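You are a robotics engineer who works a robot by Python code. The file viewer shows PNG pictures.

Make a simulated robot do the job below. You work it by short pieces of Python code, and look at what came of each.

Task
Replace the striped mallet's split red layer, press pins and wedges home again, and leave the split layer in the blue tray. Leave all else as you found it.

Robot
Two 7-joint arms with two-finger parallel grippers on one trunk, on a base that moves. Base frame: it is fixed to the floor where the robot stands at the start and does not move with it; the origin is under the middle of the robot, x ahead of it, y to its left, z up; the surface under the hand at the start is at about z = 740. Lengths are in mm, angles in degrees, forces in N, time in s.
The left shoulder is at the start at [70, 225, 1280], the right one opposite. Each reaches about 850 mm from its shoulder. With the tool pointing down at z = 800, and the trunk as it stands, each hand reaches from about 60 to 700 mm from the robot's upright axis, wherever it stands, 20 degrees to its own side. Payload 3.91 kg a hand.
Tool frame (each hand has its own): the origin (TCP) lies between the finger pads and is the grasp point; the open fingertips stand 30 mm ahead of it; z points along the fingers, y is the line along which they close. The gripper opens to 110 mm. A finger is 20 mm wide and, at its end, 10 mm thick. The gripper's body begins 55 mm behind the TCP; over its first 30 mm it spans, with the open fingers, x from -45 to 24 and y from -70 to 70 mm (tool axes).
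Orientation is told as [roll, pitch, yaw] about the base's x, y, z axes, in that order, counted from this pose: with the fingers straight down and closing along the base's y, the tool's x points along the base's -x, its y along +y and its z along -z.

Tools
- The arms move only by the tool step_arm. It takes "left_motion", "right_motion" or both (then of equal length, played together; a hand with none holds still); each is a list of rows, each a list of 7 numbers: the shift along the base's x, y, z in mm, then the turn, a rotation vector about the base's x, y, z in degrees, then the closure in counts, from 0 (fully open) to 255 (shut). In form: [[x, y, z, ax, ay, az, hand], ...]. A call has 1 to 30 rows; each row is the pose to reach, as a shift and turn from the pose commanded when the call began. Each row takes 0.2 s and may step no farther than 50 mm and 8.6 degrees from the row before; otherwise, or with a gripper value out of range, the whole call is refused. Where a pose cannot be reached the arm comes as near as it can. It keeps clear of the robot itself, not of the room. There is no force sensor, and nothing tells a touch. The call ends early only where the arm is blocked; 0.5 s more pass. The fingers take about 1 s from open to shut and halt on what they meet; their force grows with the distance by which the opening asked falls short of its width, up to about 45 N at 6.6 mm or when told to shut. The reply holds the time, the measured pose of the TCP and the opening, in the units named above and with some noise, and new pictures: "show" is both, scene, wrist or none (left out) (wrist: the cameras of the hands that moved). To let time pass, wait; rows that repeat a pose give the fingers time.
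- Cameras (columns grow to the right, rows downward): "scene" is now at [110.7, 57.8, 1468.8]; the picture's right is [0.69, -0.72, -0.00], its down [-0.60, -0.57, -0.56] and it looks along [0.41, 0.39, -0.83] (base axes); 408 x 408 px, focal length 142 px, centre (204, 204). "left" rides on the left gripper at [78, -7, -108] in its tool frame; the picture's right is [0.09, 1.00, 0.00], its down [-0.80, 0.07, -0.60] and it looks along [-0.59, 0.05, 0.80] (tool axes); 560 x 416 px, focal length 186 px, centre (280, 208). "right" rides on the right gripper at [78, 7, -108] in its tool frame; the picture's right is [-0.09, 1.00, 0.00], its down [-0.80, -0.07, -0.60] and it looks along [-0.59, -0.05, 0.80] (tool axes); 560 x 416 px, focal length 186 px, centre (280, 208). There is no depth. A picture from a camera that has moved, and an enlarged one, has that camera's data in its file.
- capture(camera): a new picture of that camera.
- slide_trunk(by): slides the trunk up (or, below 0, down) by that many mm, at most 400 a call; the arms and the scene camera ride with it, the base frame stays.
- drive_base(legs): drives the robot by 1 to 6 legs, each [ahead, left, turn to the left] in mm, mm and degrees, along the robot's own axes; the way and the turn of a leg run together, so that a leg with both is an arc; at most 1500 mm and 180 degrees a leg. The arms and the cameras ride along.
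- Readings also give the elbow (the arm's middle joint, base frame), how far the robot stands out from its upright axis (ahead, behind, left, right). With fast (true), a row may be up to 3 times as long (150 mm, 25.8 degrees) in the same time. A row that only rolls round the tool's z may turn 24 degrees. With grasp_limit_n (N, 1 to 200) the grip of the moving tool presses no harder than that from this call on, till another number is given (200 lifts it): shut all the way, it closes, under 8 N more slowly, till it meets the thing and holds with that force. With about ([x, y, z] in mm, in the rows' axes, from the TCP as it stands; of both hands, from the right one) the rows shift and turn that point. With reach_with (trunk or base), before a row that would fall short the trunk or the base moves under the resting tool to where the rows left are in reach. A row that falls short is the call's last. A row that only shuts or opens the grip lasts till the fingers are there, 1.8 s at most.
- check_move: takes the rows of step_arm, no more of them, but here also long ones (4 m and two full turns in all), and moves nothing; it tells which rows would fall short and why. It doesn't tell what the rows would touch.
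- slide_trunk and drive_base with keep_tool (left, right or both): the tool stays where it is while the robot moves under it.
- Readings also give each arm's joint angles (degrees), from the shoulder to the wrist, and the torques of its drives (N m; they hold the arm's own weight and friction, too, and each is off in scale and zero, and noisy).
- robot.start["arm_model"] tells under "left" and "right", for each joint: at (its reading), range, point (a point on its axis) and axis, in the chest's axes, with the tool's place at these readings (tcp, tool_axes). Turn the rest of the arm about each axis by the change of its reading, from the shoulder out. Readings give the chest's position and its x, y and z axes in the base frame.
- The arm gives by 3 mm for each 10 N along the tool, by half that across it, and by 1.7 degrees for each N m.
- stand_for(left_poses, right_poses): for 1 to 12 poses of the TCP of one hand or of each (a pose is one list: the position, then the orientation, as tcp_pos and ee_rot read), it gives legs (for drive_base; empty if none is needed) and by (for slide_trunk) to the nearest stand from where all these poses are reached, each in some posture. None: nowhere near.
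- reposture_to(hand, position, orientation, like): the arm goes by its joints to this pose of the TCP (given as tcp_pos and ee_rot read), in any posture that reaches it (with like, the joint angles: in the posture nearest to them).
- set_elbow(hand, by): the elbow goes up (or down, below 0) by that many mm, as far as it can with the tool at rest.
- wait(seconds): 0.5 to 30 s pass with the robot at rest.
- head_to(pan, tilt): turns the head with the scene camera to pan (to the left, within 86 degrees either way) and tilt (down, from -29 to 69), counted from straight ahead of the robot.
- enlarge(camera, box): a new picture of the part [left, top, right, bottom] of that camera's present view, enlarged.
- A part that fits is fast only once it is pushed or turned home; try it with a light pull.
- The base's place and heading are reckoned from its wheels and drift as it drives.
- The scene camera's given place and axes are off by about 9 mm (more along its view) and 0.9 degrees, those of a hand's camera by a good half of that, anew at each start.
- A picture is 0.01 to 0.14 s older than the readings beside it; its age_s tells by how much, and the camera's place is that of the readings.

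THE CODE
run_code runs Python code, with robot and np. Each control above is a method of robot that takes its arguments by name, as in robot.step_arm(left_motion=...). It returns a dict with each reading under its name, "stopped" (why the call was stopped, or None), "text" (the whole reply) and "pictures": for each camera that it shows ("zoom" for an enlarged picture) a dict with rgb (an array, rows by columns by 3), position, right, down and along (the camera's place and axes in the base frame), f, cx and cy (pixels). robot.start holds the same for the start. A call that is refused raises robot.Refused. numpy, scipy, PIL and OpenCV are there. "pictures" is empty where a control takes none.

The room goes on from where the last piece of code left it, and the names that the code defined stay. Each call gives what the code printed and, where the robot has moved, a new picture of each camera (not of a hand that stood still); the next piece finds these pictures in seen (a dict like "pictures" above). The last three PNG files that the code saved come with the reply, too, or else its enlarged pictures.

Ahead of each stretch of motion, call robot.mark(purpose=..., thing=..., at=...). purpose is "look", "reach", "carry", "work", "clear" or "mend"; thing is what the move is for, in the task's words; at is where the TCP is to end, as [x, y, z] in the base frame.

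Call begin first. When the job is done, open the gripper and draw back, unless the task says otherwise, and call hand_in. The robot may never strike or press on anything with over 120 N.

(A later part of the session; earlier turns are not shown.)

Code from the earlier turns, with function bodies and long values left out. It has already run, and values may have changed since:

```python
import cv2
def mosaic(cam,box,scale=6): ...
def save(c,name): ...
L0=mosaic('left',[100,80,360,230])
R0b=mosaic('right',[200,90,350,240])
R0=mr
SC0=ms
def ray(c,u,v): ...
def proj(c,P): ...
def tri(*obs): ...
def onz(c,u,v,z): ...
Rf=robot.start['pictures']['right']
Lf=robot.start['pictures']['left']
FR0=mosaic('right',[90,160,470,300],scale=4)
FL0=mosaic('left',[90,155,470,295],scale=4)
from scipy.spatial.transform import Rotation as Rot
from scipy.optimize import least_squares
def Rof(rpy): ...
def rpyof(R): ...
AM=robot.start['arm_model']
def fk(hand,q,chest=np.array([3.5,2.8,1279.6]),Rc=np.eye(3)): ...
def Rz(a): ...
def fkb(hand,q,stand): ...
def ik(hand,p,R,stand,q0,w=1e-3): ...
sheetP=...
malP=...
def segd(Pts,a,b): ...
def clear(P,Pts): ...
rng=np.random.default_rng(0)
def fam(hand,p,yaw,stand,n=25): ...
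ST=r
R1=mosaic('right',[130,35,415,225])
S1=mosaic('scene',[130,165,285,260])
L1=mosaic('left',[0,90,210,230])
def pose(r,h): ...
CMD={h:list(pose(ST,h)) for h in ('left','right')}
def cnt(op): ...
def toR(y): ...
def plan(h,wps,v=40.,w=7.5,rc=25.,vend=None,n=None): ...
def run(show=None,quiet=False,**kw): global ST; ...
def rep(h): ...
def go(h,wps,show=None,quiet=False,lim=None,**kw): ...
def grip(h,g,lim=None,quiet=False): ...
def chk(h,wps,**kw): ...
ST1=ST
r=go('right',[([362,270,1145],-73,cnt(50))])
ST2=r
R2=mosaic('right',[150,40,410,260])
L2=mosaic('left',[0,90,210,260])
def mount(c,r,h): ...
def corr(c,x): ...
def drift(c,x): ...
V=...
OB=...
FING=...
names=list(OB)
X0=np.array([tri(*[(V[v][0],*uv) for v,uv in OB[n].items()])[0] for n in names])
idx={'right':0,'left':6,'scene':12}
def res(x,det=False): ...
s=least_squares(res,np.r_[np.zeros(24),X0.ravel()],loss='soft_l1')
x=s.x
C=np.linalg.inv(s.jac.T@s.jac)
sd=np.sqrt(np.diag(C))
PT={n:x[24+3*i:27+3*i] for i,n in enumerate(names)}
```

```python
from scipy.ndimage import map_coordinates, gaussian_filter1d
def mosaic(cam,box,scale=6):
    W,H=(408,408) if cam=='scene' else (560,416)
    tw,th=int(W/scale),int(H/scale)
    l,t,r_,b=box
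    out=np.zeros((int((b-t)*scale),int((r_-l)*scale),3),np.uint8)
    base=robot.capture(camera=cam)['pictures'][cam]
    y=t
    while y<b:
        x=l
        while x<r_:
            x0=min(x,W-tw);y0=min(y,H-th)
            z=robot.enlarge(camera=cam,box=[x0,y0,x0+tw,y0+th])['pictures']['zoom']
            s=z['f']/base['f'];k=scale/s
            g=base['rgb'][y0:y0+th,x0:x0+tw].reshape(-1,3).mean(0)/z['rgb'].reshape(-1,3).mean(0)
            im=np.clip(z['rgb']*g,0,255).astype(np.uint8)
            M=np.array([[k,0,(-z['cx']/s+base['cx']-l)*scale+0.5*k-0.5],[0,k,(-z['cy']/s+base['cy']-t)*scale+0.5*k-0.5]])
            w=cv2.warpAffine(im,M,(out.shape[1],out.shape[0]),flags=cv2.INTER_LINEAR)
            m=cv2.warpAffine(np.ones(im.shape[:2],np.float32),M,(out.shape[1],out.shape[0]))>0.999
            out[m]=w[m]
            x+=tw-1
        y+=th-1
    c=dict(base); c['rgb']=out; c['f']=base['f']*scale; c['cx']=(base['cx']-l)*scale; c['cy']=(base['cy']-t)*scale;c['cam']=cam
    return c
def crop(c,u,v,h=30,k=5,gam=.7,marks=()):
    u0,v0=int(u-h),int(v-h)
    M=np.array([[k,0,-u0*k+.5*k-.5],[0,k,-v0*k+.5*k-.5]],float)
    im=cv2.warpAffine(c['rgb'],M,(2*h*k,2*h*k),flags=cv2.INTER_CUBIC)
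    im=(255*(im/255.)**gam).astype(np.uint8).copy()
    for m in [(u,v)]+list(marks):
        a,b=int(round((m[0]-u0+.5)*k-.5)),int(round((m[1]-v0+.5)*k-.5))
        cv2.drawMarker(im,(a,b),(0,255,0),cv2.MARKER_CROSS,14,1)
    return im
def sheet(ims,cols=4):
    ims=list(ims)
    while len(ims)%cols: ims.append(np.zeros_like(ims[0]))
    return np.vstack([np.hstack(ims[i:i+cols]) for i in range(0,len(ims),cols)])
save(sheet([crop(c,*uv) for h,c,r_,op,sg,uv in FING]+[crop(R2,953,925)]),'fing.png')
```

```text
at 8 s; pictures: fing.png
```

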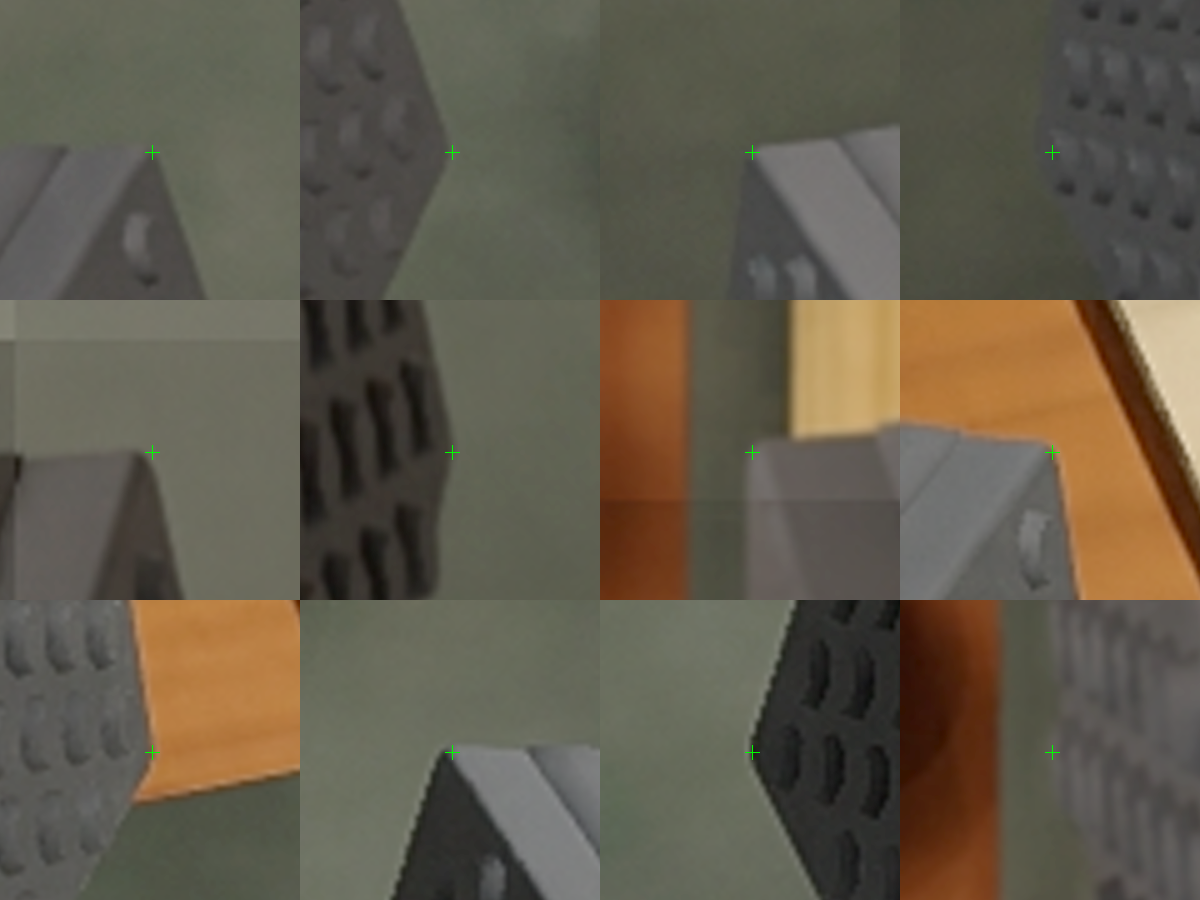

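```python
def orth(R):
    u,_,vt=np.linalg.svd(R);return u@vt
def camR(c): return orth(np.stack([c['right'],c['down'],c['along']],1))
NOM={}
for h,sg in (('right',1),('left',-1)):
    al=np.array([-.5922,-.052*sg,.8041]);ri=np.array([-.0874*sg,.9962,0]);NOM[h]=(np.array([78,7.*sg,-108]),orth(np.stack([ri,np.cross(al,ri),al],1)))
def rv(a): return Rot.from_rotvec(np.radians(a)).as_matrix()
def rvec(R): return np.degrees(Rot.from_matrix(R).as_rotvec())
def setcam(c,p,R):
    d=dict(c);d['position']=np.array(p,float);d['right'],d['down'],d['along']=R.T;return d
def tcp_from_given(c,h):
    t,Rm=NOM[h];R=camR(c)@Rm.T;return np.array(c['position'])-R@t,R
FING=[('right',FR0,109.8,(1,-1),(483,91)),('right',FR0,109.8,(-1,-1),(510,166)),('right',FR0,109.8,(1,1),(1027.5,43.5)),('right',FR0,109.8,(-1,1),(1017.5,131)),
('right',R2,49.9,(1,-1),(578,838)),('right',R2,49.9,(-1,-1),(604,954)),('right',R2,49.9,(1,1),(955,804)),('right',R2,49.9,(-1,1),(954,932)),
('left',FL0,109.8,(1,-1),(478.5,34.5)),('left',FL0,109.8,(-1,-1),(491.5,120)),('left',FL0,109.8,(1,1),(1029.5,75)),('left',FL0,109.8,(-1,1),(1003.5,155))]
for k in [('tNR','S1'),('tNR','SC0'),('tNL','S1'),('tNL','L0')]: OB[k[0]].pop(k[1],None)
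HV={'R0':('right',R0,robot.start,1),'R1':('right',R1,ST1,0),'R2':('right',R2,ST2,0),'L0':('left',L0,robot.start,1),'L1':('left',L1,ST1,0)}
def mk(x):
    mt={h:(NOM[h][0]+x[i:i+3],NOM[h][1]@rv(x[i+3:i+6])) for h,i in (('right',0),('left',6))}
    cs={};tc={};o=[]
    for j,(v,(h,c,r_,d)) in enumerate(HV.items()):
        p1,R1_=pose(r_,h);p2,R2_=tcp_from_given(c,h);e=x[24+6*j:30+6*j]
        p=(p1+p2)/2+e[:3];R=rv(e[3:])@orth(R1_+R2_);o+=list(e[:3]/.7)+list(e[3:]/.06);tc[v]=(p,R)
        cc=setcam(c,p+R@mt[h][0],R@mt[h][1]);cs[v]=drift(cc,x[18:21]) if d else cc
    cs['R0b']=setcam(R0b,cs['R0']['position'],camR(cs['R0']))
    cs['S1']=corr(S1,x[12:18]);cs['SC0']=drift(corr(SC0,x[12:18]+x[54:60]),x[18:21]);o+=list(x[54:57]/1.5)+list(x[57:60]/.15)
    return mt,cs,tc,o
def res(x,det=False):
    mt,cs,tc,o=mk(x);X=x[60:].reshape(-1,3);dd={}
    for i,n in enumerate(names):
        for v,uv in OB[n].items():
            e=proj(cs[v],X[i])-uv;o+=list(e/(2.5 if n[0]=='p' else 1.2));dd[n,v]=e
    for h,c,op,sg,uv in FING:
        e=proj(setcam(c,*mt[h]),[sg[0]*(10+x[21]),sg[1]*(op/2+x[22]),30+x[23]])-uv;o+=list(e/1.);dd[h,op,sg]=e
    for h,i in idx.items():
        k=1 if h=='scene' else .55
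        o+=list(x[i:i+3]/(8*k))+list(x[i+3:i+6]/(.6*k))
    o+=list(x[18:21]/np.array([5,5,.5]))+list(x[21:24]/np.array([1,.5,.3]))
    return dd if det else np.array(o)
s=least_squares(res,np.r_[np.zeros(60),X0.ravel()],loss='soft_l1')
x=s.x;print(x[:18].reshape(3,6),x[18:24],'rms',np.sqrt(np.mean(s.fun**2)));print(x[24:60].reshape(-1,6))
C=np.linalg.inv(s.jac.T@s.jac);sd=np.sqrt(np.diag(C));print(sd[:18].reshape(3,6))
PT={n:x[60+3*i:63+3*i] for i,n in enumerate(names)}
MT,CS,TC,_=mk(x);SCAL=x[12:18].copy();FOFF=x[21:24].copy()
M0=np.mean([PT[k] for k in ('tNR','tNL','tFL','tFR')],0)
d=PT['tNL']+PT['tFL']-PT['tNR']-PT['tFR'];YAW=np.degrees(np.arctan2(-d[0],d[1]));print('M0',M0,'yaw',YAW)
def toM(P): return Rz(-YAW)@(np.asarray(P)-M0)
def W(s,l,z): return M0+Rz(YAW)@np.array([s,l,z],float)
for n in names: print(n,toM(PT[n]))
for v in TC: print(v,TC[v][0],rpyof(TC[v][1]))
print({k:np.round(e,1) for k,e in res(x,True).items() if np.abs(e).max()>2})
```

```text
[[  0.61   0.51   1.1    0.2    0.13   0.33]
 [ -4.35   1.32  -1.18  -0.13  -0.04   0.36]
 [  7.19  -2.99 -17.3    0.07  -0.03  -0.32]] [ 0.38  0.93 -0.35 -0.27  0.65  0.01] rms 0.5799620169827939
[[-0.05  0.04  0.42  0.02  0.01 -0.01]
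 [-0.11 -0.23 -0.82 -0.   -0.    0.01]
 [ 0.15  0.33 -0.18 -0.   -0.01 -0.01]
 [-0.04 -0.02  0.45 -0.    0.    0.01]
 [ 0.06 -0.09 -0.09 -0.   -0.   -0.  ]
 [ 0.33 -0.83 -0.48 -0.07  0.02  0.12]]
[[0.41 0.27 0.67 0.08 0.1  0.09]
 [0.4  0.36 0.58 0.11 0.11 0.08]
 [1.78 1.72 1.84 0.16 0.15 0.16]]
M0 [ 366.15  263.12 1050.14] yaw 16.484655518642178
tNR [-28.52 -69.69  -0.03]
tNL [-28.78  69.71  -0.62]
tFL [28.78 69.78  0.21]
tFR [ 28.52 -69.8    0.44]
rs1 [ 100.35 -113.19 -281.63]
h1 [ 100.1  -140.15 -280.82]
h2 [ 100.34 -180.58 -281.24]
h3 [ 100.57 -220.54 -281.69]
h4 [ 100.79 -260.96 -282.13]
s1 [ 100.7  -296.06 -282.17]
s2 [ 100.53 -331.17 -281.78]
rs2 [ 100.47 -348.07 -281.41]
rFL [ 122.49 -105.04 -280.8 ]
rNR [  79.18 -356.23 -282.23]
sNR [ -48.23  -63.27 -299.49]
sNL [ -48.23   62.89 -300.07]
sFL [  47.35   63.21 -299.07]
sFR [  48.07  -63.14 -300.5 ]
pNR [-15.63 -36.57  11.97]
pNL [-15.71  37.13  12.54]
pFL [14.67 37.01 11.75]
pFR [ 14.74 -37.26  11.64]
wLNL [-13.74  10.62  28.09]
wLFL [13.76 10.38 26.35]
wRNR [-13.87 -10.66  25.86]
wRFR [ 13.55 -10.53  25.94]
redh1 [ 155.29  224.71 -299.08]
redh2 [ 167.69  298.06 -299.52]
redFR [ 163.42  190.88 -299.27]
R0 [ 436.48   80.39 1224.8 ] [-0.1  -0.01 -0.02]
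R1 [ 432.22  267.7  1224.32] [-0.12  0.05 17.5 ]
R2 [ 361.96  266.65 1144.02] [ -0.02  -0.01 -73.  ]
L0 [ 281.4   427.57 1218.33] [-0.11  0.06 -0.02]
L1 [ 179.63  552.14 1218.1 ] [-0.13  0.11 17.5 ]
{('pNL', 'R2'): array([-3.9,  0.3]), ('pFR', 'R2'): array([-3.2, -0.1]), ('wLNL', 'R2'): array([-0.4,  4.6]), ('right', 109.8, (-1, 1)): array([-1.1, -3.6]), ('right', 49.9, (-1, 1)): array([ 0.8, -4. ])}
at 8 s; pictures: none, as the robot has not moved
```

```python
def cam(c,r_=None,h=None):
    """calibrated camera for a hand picture; also stores tcp pose"""
    h=h or c['cam']
    if h=='scene': return corr(c,SCAL)
    r_=r_ or ST
    p1,R1_=pose(r_,h);p2,R2_=tcp_from_given(c,h);p=(p1+p2)/2;R=orth(R1_+R2_)
    d=setcam(c,p+R@MT[h][0],R@MT[h][1]);d['tcp']=(p,R);return d
def snap(h,box,scale=6): return cam(mosaic(h,box,scale))
def rect(s0,s1,l0,l1,z,sides='NFLR'):
    e={'N':[(s0,l0,z),(s0,l1,z)],'F':[(s1,l0,z),(s1,l1,z)],'L':[(s0,l1,z),(s1,l1,z)],'R':[(s0,l0,z),(s1,l0,z)]}
    return [e[k] for k in sides]
def circ(s,l,z,r_,a0=0,a1=360,n=16):
    a=np.radians(np.linspace(a0,a1,n+1));rr=r_/np.cos((a[1]-a[0])/2)**.66
    P=np.stack([s+rr*np.cos(a),l+rr*np.sin(a),np.full(n+1,z)],1);return [[P[i],P[i+1]] for i in range(n)]
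def place(segs,x):
    """segs in own axes (parallel to M); x = s,l,z, rs,rl,rz in M frame -> world"""
    P=np.asarray(segs,float)@rv(x[3:6]).T+x[:3];return P@Rz(YAW).T+M0
def measure(c,S,search,step=6):
    im=c.get('_f')
    if im is None: im=c['_f']=cv2.GaussianBlur((c['rgb']/255.).astype(np.float32)**.6,(0,0),.8)
    U=proj(c,S);out=[];t=np.arange(-search-2,search+2.01,.5)
    for i,(a,b) in enumerate(U):
        L=np.linalg.norm(b-a)
        if L<1e-3: continue
        d=(b-a)/L;n=np.array([-d[1],d[0]]);k=max(1,min(40,int(L/step)))
        for u in (np.arange(k)+.5)/k:
            if k>3 and (u*L<4 or (1-u)*L<4): continue
            p=a+u*(b-a);w=min(2,L/4)
            Q=p+t[:,None,None]*n+np.array([-w,0,w])[None,:,None]*d
            if Q.min()<1 or Q[...,0].max()>im.shape[1]-2 or Q[...,1].max()>im.shape[0]-2: continue
            pr=np.stack([map_coordinates(im[...,ch],[Q[...,1],Q[...,0]],order=1).mean(1) for ch in range(3)],1)
            g=np.linalg.norm(np.gradient(pr,axis=0),axis=1);gw=g*np.exp(-.5*(t/(search*1.))**2)
            j=3+np.argmax(gw[3:-3])
            while 2<j<len(t)-3 and g[j+1]>g[j]: j+=1
            while 2<j<len(t)-3 and g[j-1]>g[j]: j-=1
            if g[j]<.004 or j<=2 or j>=len(t)-3: continue
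            o=.5*(g[j-1]-g[j+1])/(g[j-1]-2*g[j]+g[j+1]-1e-9)
            out.append((i,*(p+(t[j]+.5*o)*n)))
    return np.array(out)
def efit(items,x0,sig,searches=(12,6,3,2.5),verb=True):
    """items: list of (camera, function x-> world segments)"""
    x0=np.array(x0,float);x=x0.copy();sig=np.array(sig,float)
    for se in searches:
        ms=[measure(c,f(x),se) for c,f in items]
        def rs(x):
            o=[]
            for (c,f),m in zip(items,ms):
                if len(m)==0: continue
                U=proj(c,f(x))[m[:,0].astype(int)];d=U[:,1]-U[:,0];d/=np.linalg.norm(d,axis=1)[:,None]
                e=m[:,1:]-U[:,0];o.append(e[:,1]*d[:,0]-e[:,0]*d[:,1])
            return np.concatenate(o)
        fs=max(.6,se/4)
        def rr(x):
            e=rs(x)/fs;return np.r_[np.sign(e)*np.sqrt(np.log1p(e*e)),(x-x0)/sig]
        s=least_squares(rr,x,x_scale=sig);x=s.x
    e=rs(x)
    if verb: print('fit',x,'n',len(e),'inl %.2f med %.2f'%((np.abs(e)<1).mean(),np.median(np.abs(e))))
    return x
def draw(c,segl,name=None,box=None,k=1,gam=.8):
    im=(255*(c['rgb']/255.)**gam).astype(np.uint8)
    x0=y0=0
    if box: x0,y0=box[:2];im=im[box[1]:box[3],box[0]:box[2]]
    im=cv2.resize(im,None,fx=k,fy=k,interpolation=cv2.INTER_CUBIC).copy()
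    cols=[(0,255,0),(0,255,255),(255,0,255),(255,255,0)]
    for j,S in enumerate(segl):
        for a,b in (proj(c,S)-[x0,y0]+.5)*k-.5:
            cv2.line(im,tuple(int(v) for v in a*16),tuple(int(v) for v in b*16),cols[j%4],1,cv2.LINE_AA,4)
    if name: save(im,name)
    return im
def onplane(c,u,v,ax,val):
    p,d=ray(c,u,v);p=toM(p);d=Rz(-YAW)@d;return p+d*(val-p[ax])/d[ax]
def tcpM(c): 
    p,R=c['tcp'];return toM(p),rpyof(Rz(-YAW)@R)
cR1,cR2,cL1,cS1=CS['R1'],CS['R2'],CS['L1'],CS['S1']
for c in (cR1,cR2):
    efit([(c,lambda x:place(rect(-x[6],x[6],-x[7],x[7],0),x))],[0,0,0,0,0,0,28.6,69.7],[2,2,.01,.1,.1,1,1,1])
    efit([(c,lambda x:place(rect(x[0],x[1],x[2],x[3],0),np.zeros(6)))],[-10.5,10.5,-15.5,15.5],[2]*4,searches=(6,3,2))
# near face profile from the left camera
zz=np.arange(2,-72,-.1)
for c in (cL1,cS1):
    pr=np.mean([np.stack([map_coordinates(c['rgb'][...,ch].astype(float),proj(c,np.array([W(-28.65,l,z) for z in zz])).T[::-1],order=1) for ch in range(3)],1) for l in (-62,-60,60,62)],0)
    g=np.linalg.norm(gaussian_filter1d(pr,3,axis=0,order=1),axis=1)
    print([round(zz[i],1) for i in range(1,len(zz)-1) if g[i]>g[i-1] and g[i]>g[i+1] and g[i]>1.0])
print('cap L corners',[onplane(cR2,*p,2,0) for p in [(544,170),(945,128),(565,300),(945,262)]])
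print('cap L face',[onplane(cR2,*p,2,-2) for p in [(555,134),(929,96)]])
print('cap bottom',onplane(cL1,900,333,0,-28.65),onplane(cL1,326,278,0,-28.65))
print('slot',[onplane(cR1,*p,2,-281.5) for p in [(299,548),(310,548),(324,591),(313,592)]])
efit([(cR1,lambda x:place(circ(x[0],x[1],-281.5,x[2]),np.zeros(6)))],[100.3,-180.5,5.5],[2,2,2],searches=(5,3,2))
efit([(cR2,lambda x:place(circ(x[0],x[1],-281.5,x[2]),np.zeros(6)))],[100.3,-140.3,5.5],[2,2,2],searches=(5,3,2))
efit([(cR1,lambda x:place(circ(x[0],x[1],-299.3,x[2]),np.zeros(6)))],[155.3,224.7,5.5],[2,2,2],searches=(5,3,2))
print('R2 tcp in M',toM(TC['R2'][0]))
```

```text
fit [ 0.09 -0.05  0.    0.01 -0.02  0.02 28.97 69.89] n 160 inl 0.97 med 0.08
fit [-10.32  10.25 -14.92  14.91] n 54 inl 0.83 med 0.16
fit [-0.16 -0.35  0.   -0.03 -0.02  0.02 28.97 70.29] n 158 inl 1.00 med 0.09
fit [-10.54  10.19 -17.02  15.08] n 43 inl 0.95 med 0.21
[np.float64(0.4), np.float64(-0.7), np.float64(-7.6), np.float64(-9.6), np.float64(-14.1), np.float64(-21.8), np.float64(-23.8), np.float64(-28.4), np.float64(-30.2), np.float64(-42.6), np.float64(-54.6), np.float64(-56.4), np.float64(-63.9), np.float64(-68.8), np.float64(-70.7)]
[np.float64(1.0), np.float64(-0.3), np.float64(-13.9), np.float64(-27.4), np.float64(-41.2), np.float64(-55.5), np.float64(-70.0)]
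cap L corners [array([-28.73,  87.8 ,   0.  ]), array([28.64, 87.86,  0.  ]), array([-28.81,  71.95,   0.  ]), array([28.73, 72.04,  0.  ])]
cap L face [array([-26.64,  91.78,  -2.  ]), array([26.62, 91.65, -2.  ])]
cap bottom [-28.65  85.89 -84.09] [-28.65 -87.   -84.02]
slot [array([  90.76, -297.7 , -281.5 ]), array([  91.14, -292.54, -281.5 ]), array([ 110.58, -293.27, -281.5 ]), array([ 110.64, -298.72, -281.5 ])]
fit [ 100.55 -180.65    5.33] n 16 inl 0.94 med 0.02
fit [ 100.41 -140.26    5.29] n 16 inl 1.00 med 0.04
fit [155.18 224.95   5.33] n 16 inl 1.00 med 0.06
R2 tcp in M [-3.02  4.58 93.89]
at 8 s; pictures: none, as the robot has not moved
```

```python
def anchor(h,c,off=(0,0,0)):
    CMD[h][0]=c['tcp'][0]-Rz(YAW)@np.array(off,float)
def CM(h): return toM(CMD[h][0])
YA=YAW-90;YB=YAW-180
cR2['tcp']=TC['R2'];anchor('right',cR2,(-.16,-.35,0))
robot.mark(purpose='reach',thing="striped mallet's left wedge",at=W(0,9.5,36).tolist())
go('right',[(W(0,9.5,70),YA,cnt(42)),(W(0,9.5,36),YA,cnt(40))],v=20)
R3=snap('right',[190,90,370,250]);print(tcpM(R3))
TOP=rect(-29,29,-70,70,0)
x=efit([(R3,lambda x:place(TOP,x))],np.zeros(6),[2,2,2,.1,.1,.3])
draw(R3,[place(TOP,x),place(rect(-13.75,13.75,4.2,10.6,26),x)],'a.png')
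L3=snap('left',[20,130,140,220]);save(L3,'b.png')
```

```text
right t 9.3 pos [ 362.9  271.7 1086.4] rot [-0.2, -0.1, -73.6] err [-0.56 -0.52  0.26] open 41.3 
   q [122.0, -5.6, -106.5, 96.7, -66.3, 29.4, -75.2] tau [14.19, 6.92, 7.13, -4.81, 0.13, 0.04, -0.16] chest [42.7, 62.8, 1279.1]
(array([-0.85,  9.32, 36.08]), array([ -0.23,  -0.09, -90.09]))
fit [-1.16  0.09  0.42  0.02 -0.   -0.07] n 108 inl 0.89 med 0.18
at 9 s; pictures: scene, right, a.png, b.png
```

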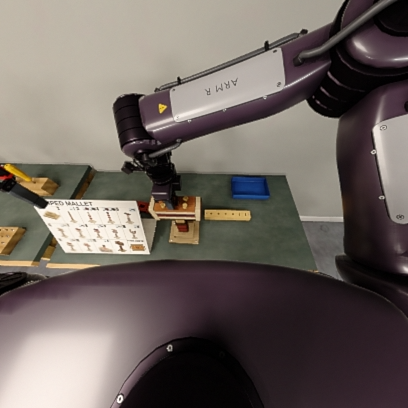

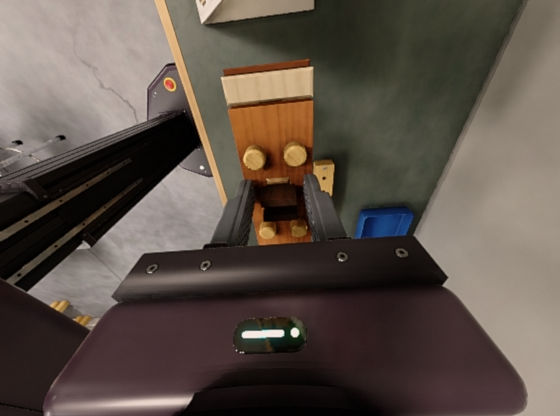

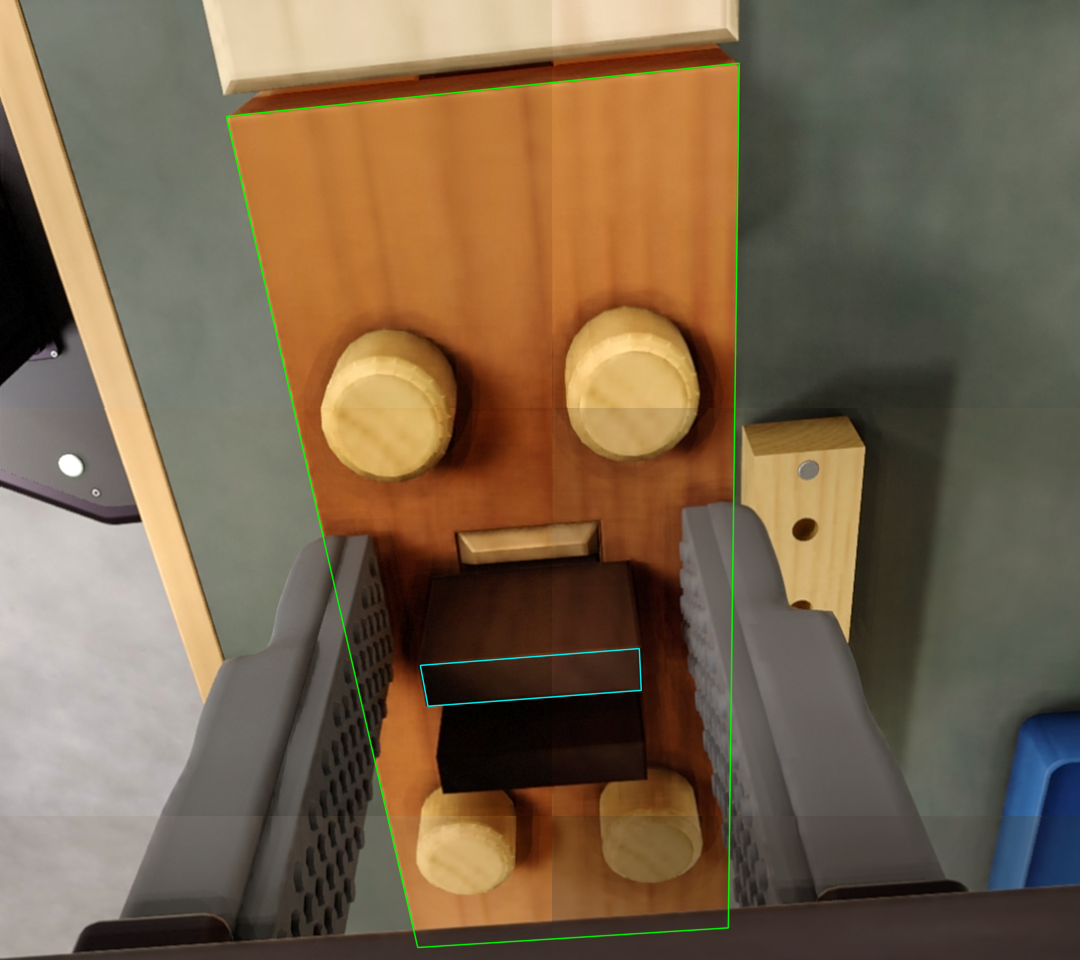

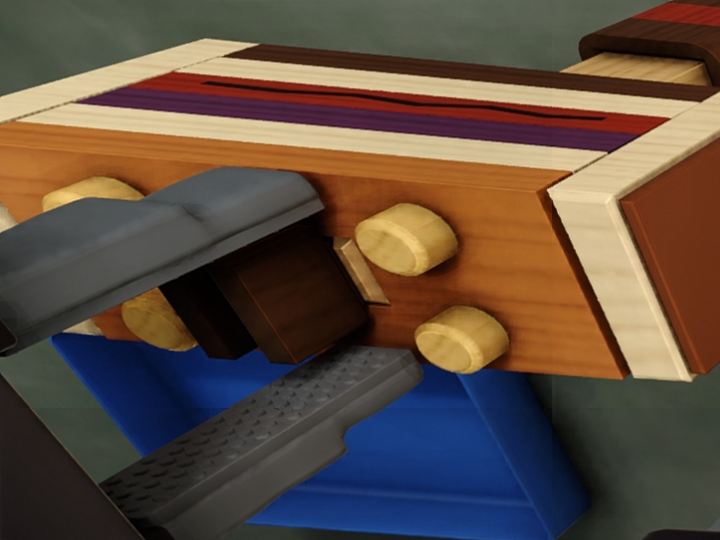

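```python
anchor('right',R3,x[:3]);print(CM('right'))
robot.mark(purpose='work',thing="pull out the left wedge",at=W(0,9.3,50).tolist())
grip('right',255)
R4=snap('right',[190,90,370,250])
p=CM('right')
go('right',[(W(p[0],p[1],p[2]+12),None,None)],n=4)
R5=snap('right',[190,90,370,250]);print(tcpM(R5))
L5=snap('left',[20,130,140,220])
for c in (R4,R5): x=efit([(c,lambda x:place(TOP,x))],np.zeros(6),[2,2,2,.1,.1,.3]);print(tcpM(c)[0]-x[:3])
save(np.hstack([draw(R4,[],box=[250,300,850,900]),draw(R5,[],box=[250,300,850,900])]),'a.png');save(np.hstack([L3['rgb'],L5['rgb']]),'b.png')
```

```text
[ 0.3   9.23 35.66]
right t 10.0 pos [ 362.9  272.  1086.7] rot [-0.2, -0.2, -73.6] err [-0.93 -0.06  0.91] open 26.9 
   q [122.1, -5.7, -106.5, 96.5, -66.4, 29.5, -75.3] tau [13.93, 7.26, 6.88, -4.72, 0.07, 0.1, -0.17] chest [42.6, 62.7, 1279.1]
right t 11.1 pos [ 362.2  273.8 1099.4] rot [-0.2, -0.3, -73.6] err [-1.63  1.74  1.61] open 26.9 
   q [123.4, -5.6, -105.4, 96.2, -67.4, 31.1, -75.5] tau [16.44, 8.26, 8.81, -6.4, 0.19, 0.24, -0.21] chest [43.5, 63.1, 1279.6]
(array([-0.98, 10.66, 48.77]), array([ -0.19,  -0.29, -90.03]))
fit [-0.97  0.1   0.17  0.07 -0.   -0.06] n 101 inl 0.93 med 0.14
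[ 0.22  9.5  36.25]
fit [ 1.05 -0.91 -2.49 -0.06  0.01 -0.02] n 97 inl 0.85 med 0.17
[-2.03 11.57 51.26]
at 11 s; pictures: scene, right, a.png, b.png
```

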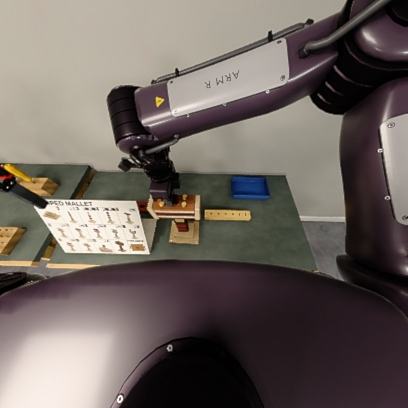

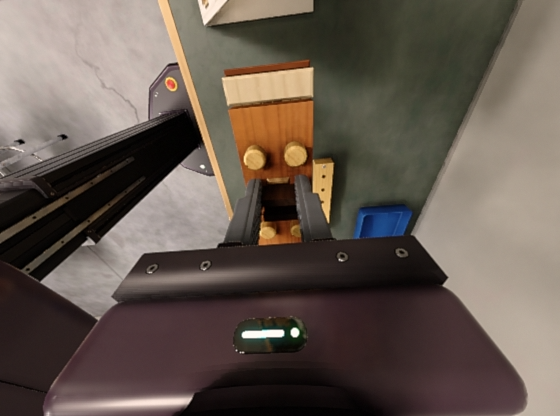

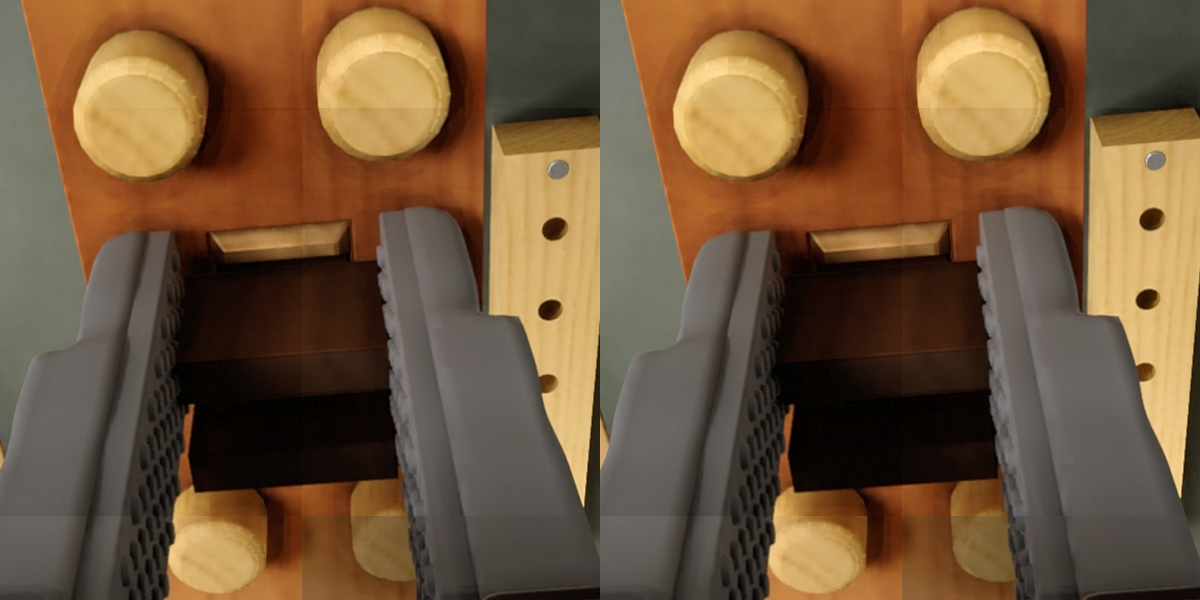

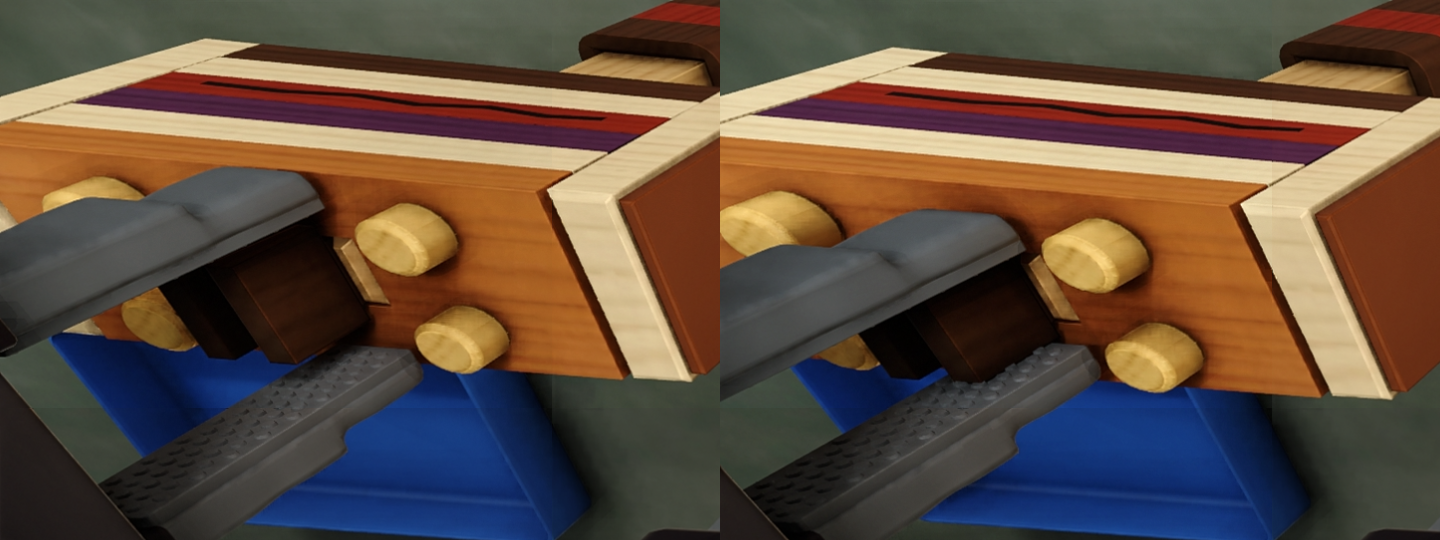

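```python
robot.mark(purpose='mend',thing="set the lifted mallet back down in its stand",at=W(*p).tolist())
go('right',[(W(p[0],p[1],p[2]),None,None)],n=4)
R6=snap('right',[190,90,370,250]);print(tcpM(R6))
L6=snap('left',[0,90,210,230])
x=efit([(R6,lambda x:place(TOP,x))],np.zeros(6),[2,2,2,.1,.1,.3]);print(tcpM(R6)[0]-x[:3])
HEADN=[[(-29,-70,z),(-29,70,z)] for z in (-14,-28,-42,-56,-70,-84)]+rect(-29,29,72,88,0,'L')+rect(-29,29,-88,-72,0,'R')+[[(-29,88,0),(-29,88,-84)],[(-29,-88,0),(-29,-88,-84)]]
for c in (cam(L1,ST1,'left'),L6): efit([(c,lambda x:place(HEADN,x))],np.zeros(6),[2,2,2,.01,.01,.01])
save(np.vstack([L1['rgb'][50:700],L6['rgb'][50:700]]),'b.png')
print('sheet top right',toM(tri((cR1,1586,380),(cS1,37,217))[0]),tri((cR1,1586,380),(cS1,37,217))[1])
print('sheet top right',toM(tri((drift(CS['L0'],[0,0,0]),1073,503),(CS['SC0'],473,265))[0]))
STAND=(41,58,17.5,0)
def tilt(th,yaw=None): return Rz(YAW)@rv([-th,0,0])@Rz(-YAW)@Rof([0,0,YA if yaw is None else yaw])
RH=tilt(48);print(Rz(-YAW)@RH)
def fam(hand,p,R,stand,n=25):
    rg=np.array(AM[hand]['range']);out=[]
    for i in range(n):
        q0=rng.uniform(rg[:,0],rg[:,1]) if i else np.array(ST[hand+'_joint angles'])
        q,e=ik(hand,np.array(p,float),toR(R),stand,q0)
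        if e<1:
            P=fkb(hand,q,stand)[0];out.append((q,P[3],clear(P,sheetP),clear(P,malP),i))
    out.sort(key=lambda o:-o[1][2])
    for o in out: print(np.round(o[0]).astype(int),'elbow',np.round(o[1]).astype(int),'sheet %.0f mallet %.0f seed %d'%o[2:])
fam('left',W(0,84,-2),RH,STAND,40)
```

```text
right t 12.2 pos [ 362.9  273.5 1086.9] rot [-0.3, -0.2, -73.6] err [-0.93  1.44  1.11] open 26.9 
   q [122.1, -5.9, -106.2, 96.5, -66.6, 29.6, -75.1] tau [16.3, 8.45, 9.07, -6.14, 0.27, 0.09, -0.16] chest [43.4, 63.0, 1279.6]
(array([-0.71, 10.7 , 36.4 ]), array([ -0.28,  -0.19, -90.06]))
fit [-0.93  1.19  0.1   0.05 -0.01 -0.04] n 102 inl 0.90 med 0.15
[ 0.23  9.51 36.3 ]
fit [ 0.07  1.59  0.13 -0.    0.01 -0.  ] n 378 inl 0.88 med 0.21
fit [-0.42  2.92  1.15 -0.01  0.    0.01] n 376 inl 0.86 med 0.27
sheet top right [ 32.4  165.73 -49.03] [0.17 0.17]
sheet top right [ 31.75 165.43 -46.11]
[[ 0.    1.    0.  ]
 [ 0.67 -0.   -0.74]
 [-0.74  0.   -0.67]]
[-29 140 -11 126  18  36  71] elbow [ 103  518 1470] sheet 135 mallet 115 seed 17
[132   0 147 121  75  23  89] elbow [ 260  375 1468] sheet 135 mallet 115 seed 20
[132   0 147 121  75  23  89] elbow [ 260  375 1468] sheet 135 mallet 115 seed 29
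[127  -6 142 120  84  19  90] elbow [ 284  348 1448] sheet 135 mallet 115 seed 8
[-26 126  -4 126  -3  37  63] elbow [  57  554 1428] sheet 135 mallet 115 seed 16
[-26 120   0 126 -11  37  60] elbow [  42  565 1407] sheet 135 mallet 115 seed 23
[-27 112   6 126 -22  36  56] elbow [  23  578 1373] sheet 135 mallet 115 seed 13
[-38 102  23 125 -37  34  51] elbow [   7  588 1324] sheet 135 mallet 115 seed 7
[ 134   81 -147  125  -41   33   50] elbow [   4  590 1311] sheet 135 mallet 115 seed 27
[ 121   83 -133  125  -44   33   48] elbow [   1  590 1297] sheet 135 mallet 115 seed 12
[  99   84 -109  124  -48   32   47] elbow [  -1  590 1283] sheet 135 mallet 115 seed 35
[ 53  83 -60 124 -55  30  45] elbow [  -3  589 1258] sheet 135 mallet 115 seed 3
[ 41  82 -47 123 -57  29  44] elbow [  -3  588 1247] sheet 135 mallet 115 seed 24
[ 28  79 -32 123 -62  28  43] elbow [  -3  586 1229] sheet 135 mallet 115 seed 0
[ 22  76 -24 123 -65  27  42] elbow [  -2  583 1215] sheet 135 mallet 115 seed 10
[ 21  76 -23 122 -66  26  42] elbow [  -2  582 1211] sheet 135 mallet 115 seed 30
[ 16  70 -14 122 -73  24  40] elbow [   1  575 1184] sheet 135 mallet 115 seed 9
[ 13  60  -5 120 -84  19  38] elbow [  12  557 1140] sheet 135 mallet 115 seed 1
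at 12 s; pictures: scene, right, b.png
```

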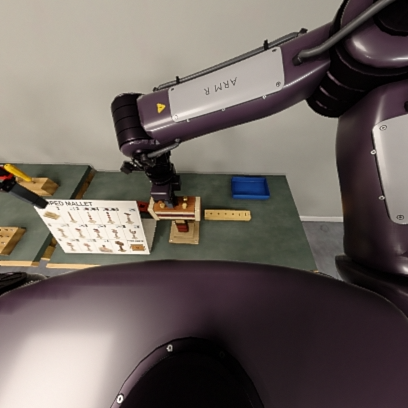

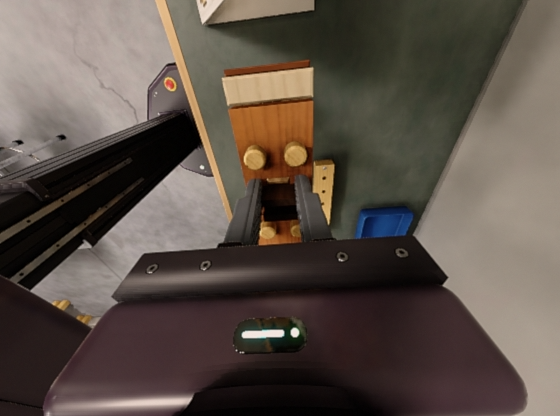

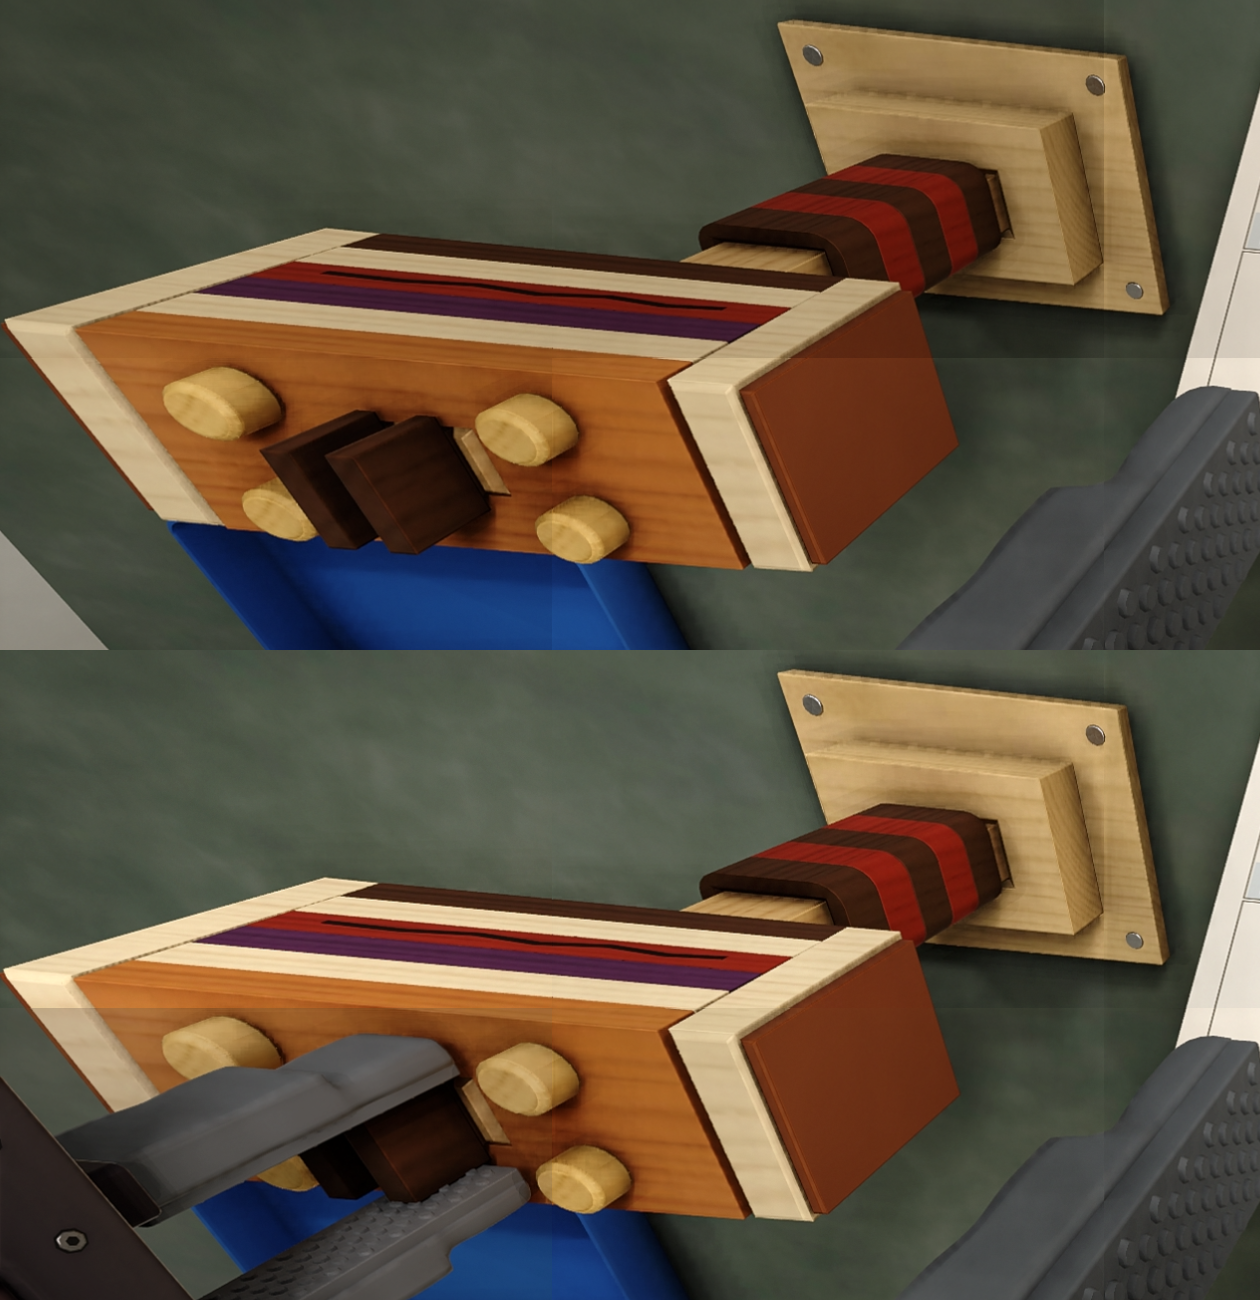

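```python
ax=np.array([0,np.sin(np.radians(48)),np.cos(np.radians(48))])
HP=np.array([0,84,-2.])
rowsL=plan('left',[(W(*(HP+150*ax+[-25,0,0])),Rot.from_rotvec(.7*Rot.from_matrix(RH@CMD['left'][1].T).as_rotvec()).as_matrix()@CMD['left'][1],cnt(95)),(W(*(HP+55*ax)),RH,cnt(84))],v=30,w=7)
rowsR=plan('right',[(W(p[0],p[1],p[2]-1.2),None,None)],n=3)
rowsR+= [rowsR[-1]]*(len(rowsL)-3)
t=robot.check_move(left_motion=rowsL,right_motion=rowsR)['text'];print(t,len(rowsL))
if 'every row' in t:
    robot.mark(purpose='reach',thing="striped mallet's head, to hold it down",at=W(*(HP+55*ax)).tolist())
    run(left=rowsL,right=rowsR)
    L7=snap('left',[170,60,390,260]);print(tcpM(L7))
    CAPL=[[(-29,88,0),(-29,88,-84)],[(29,88,0),(29,88,-84)],[(-26.6,92,-2.4),(26.6,92,-2.4)],[(-26.6,92,-81.6),(26.6,92,-81.6)],[(-26.6,92,-2.4),(-26.6,92,-81.6)],[(26.6,92,-2.4),(26.6,92,-81.6)]]+rect(-29,29,-70,88,0,'NF')
    x=efit([(L7,lambda x:place(CAPL,x))],np.zeros(6),[2,2,2,.1,.1,.3])
    draw(L7,[place(CAPL,x)],'a.png')
```

```text
every row is in reach 16
left t 17.3 pos [ 331.   379.9 1085.2] rot [-0.3, -48.1, -73.4] err [ 0.28 -2.96  0.26] open 83.9 
   q [21.1, 87.6, -20.0, 123.4, -61.2, 37.3, 43.7] tau [8.58, 14.68, 6.36, 0.55, 0.84, 0.46, -0.04] chest [43.7, 63.1, 1279.1]
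right t 17.3 pos [ 362.8  272.9 1086.2] rot [-0.3, -0.2, -73.6] err [-1.03  0.84  1.61] open 26.9 
   q [122.1, -5.7, -106.2, 96.7, -66.6, 29.5, -75.1] tau [15.31, 7.72, 7.96, -5.58, 0.08, 0.11, -0.17] chest [43.7, 63.1, 1279.1]
(array([ -0.69, 122.01,  34.64]), array([ -0.28, -48.13, -89.78]))
fit [-0.68 -1.19  1.33 -0.79  0.2  -0.  ] n 297 inl 0.67 med 0.54
at 17 s; pictures: scene, left, a.png
```

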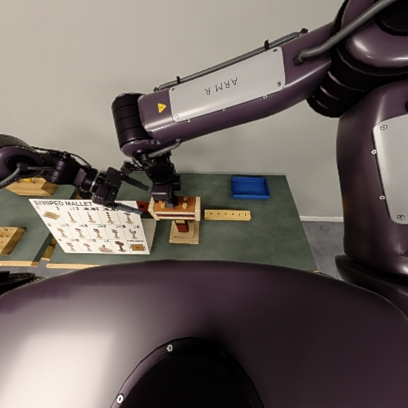

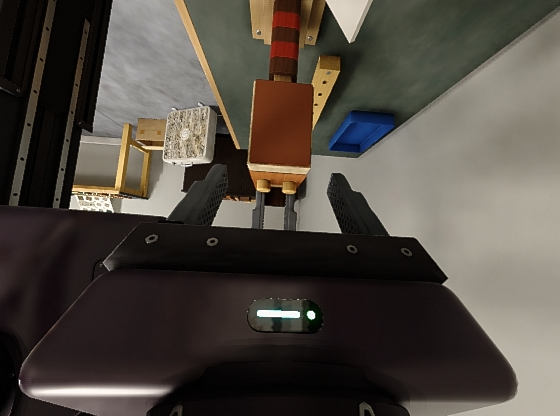

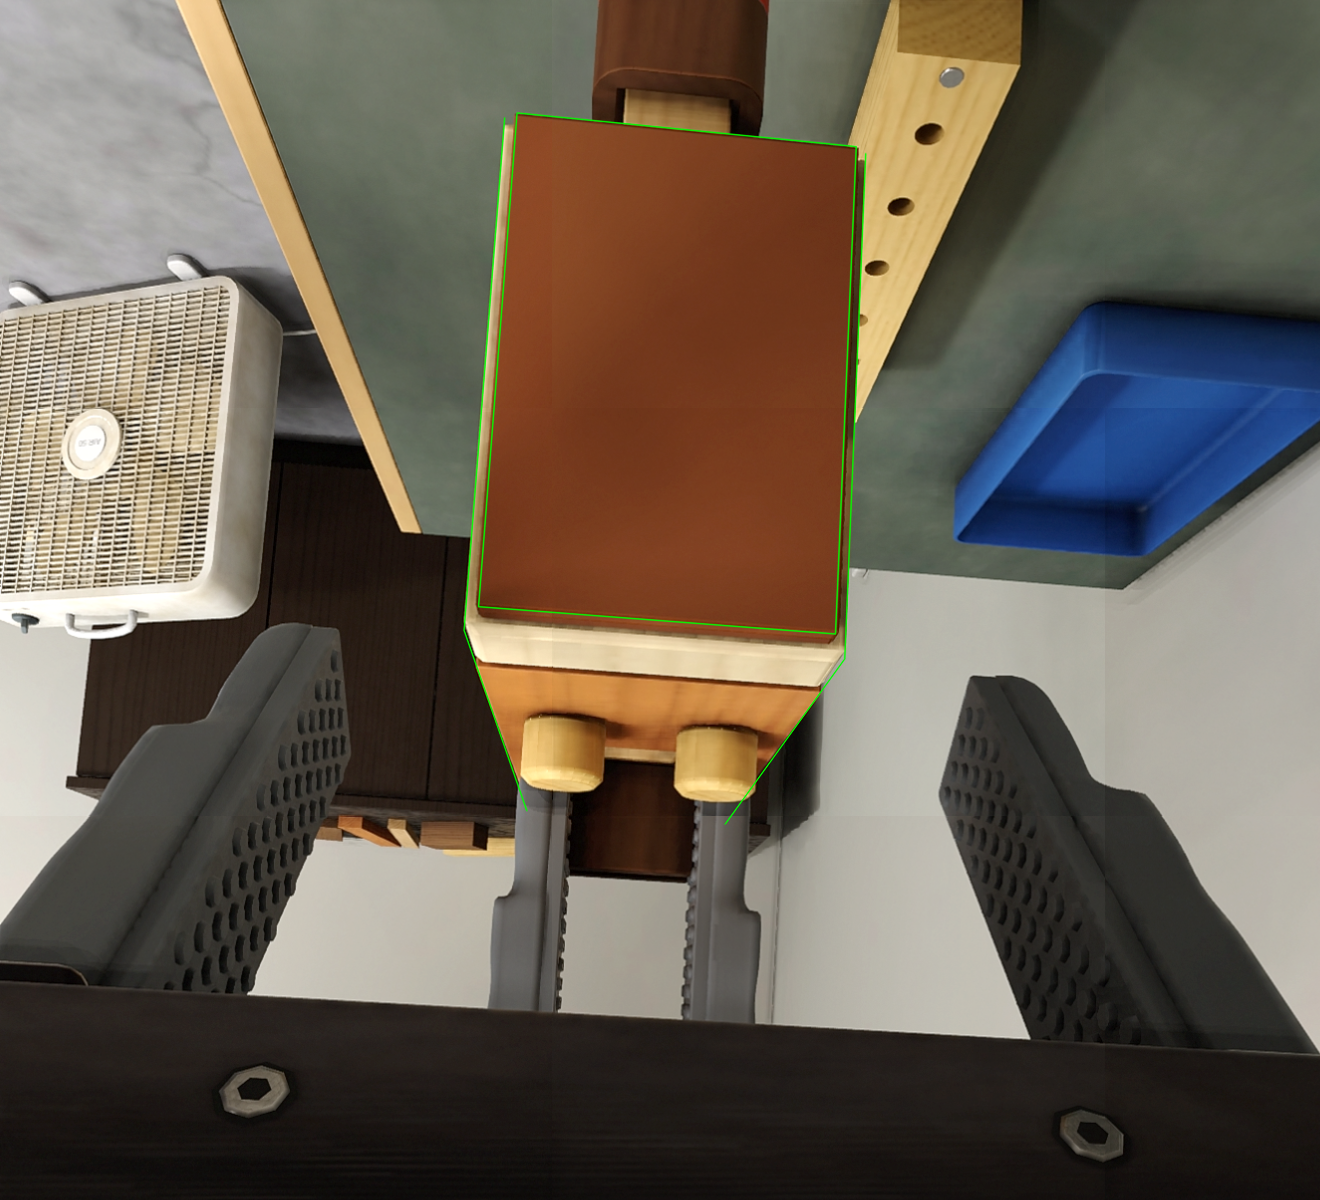

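```python
S7=snap('scene',[50,120,210,250])
def boxsegs(lo,hi):
    import itertools
    V_=np.array(list(itertools.product(*zip(lo,hi))),float)
    return np.array([[V_[i],V_[j]] for i in range(8) for j in range(i) if (V_[i]!=V_[j]).sum()==1])
def camhouse(c): return boxsegs((-22,-22,-26),(22,22,1))@camR(c).T+c['position']
draw(S7,[camhouse(L7),camhouse(R6)],'a.png',k=1.5)
print(np.min([toM(q) for q in camhouse(L7).reshape(-1,3)],0),toM(L7['position']))
print(np.max([toM(q) for q in camhouse(R6).reshape(-1,3)],0),np.min([toM(q) for q in camhouse(R6).reshape(-1,3)],0))
anchor('left',L7,(-.6,0,0));print(CM('left'))
chk('left',[(W(*HP),None,cnt(72))],v=20)
```

```text
[-31.07 248.23  29.36] [ -6.33 252.47  52.68]
[ 32.37 124.68 177.  ] [-16.17  69.43 129.1 ]
[ -0.09 122.01  34.64]
every row is in reach
at 17 s; pictures: scene, a.png
```

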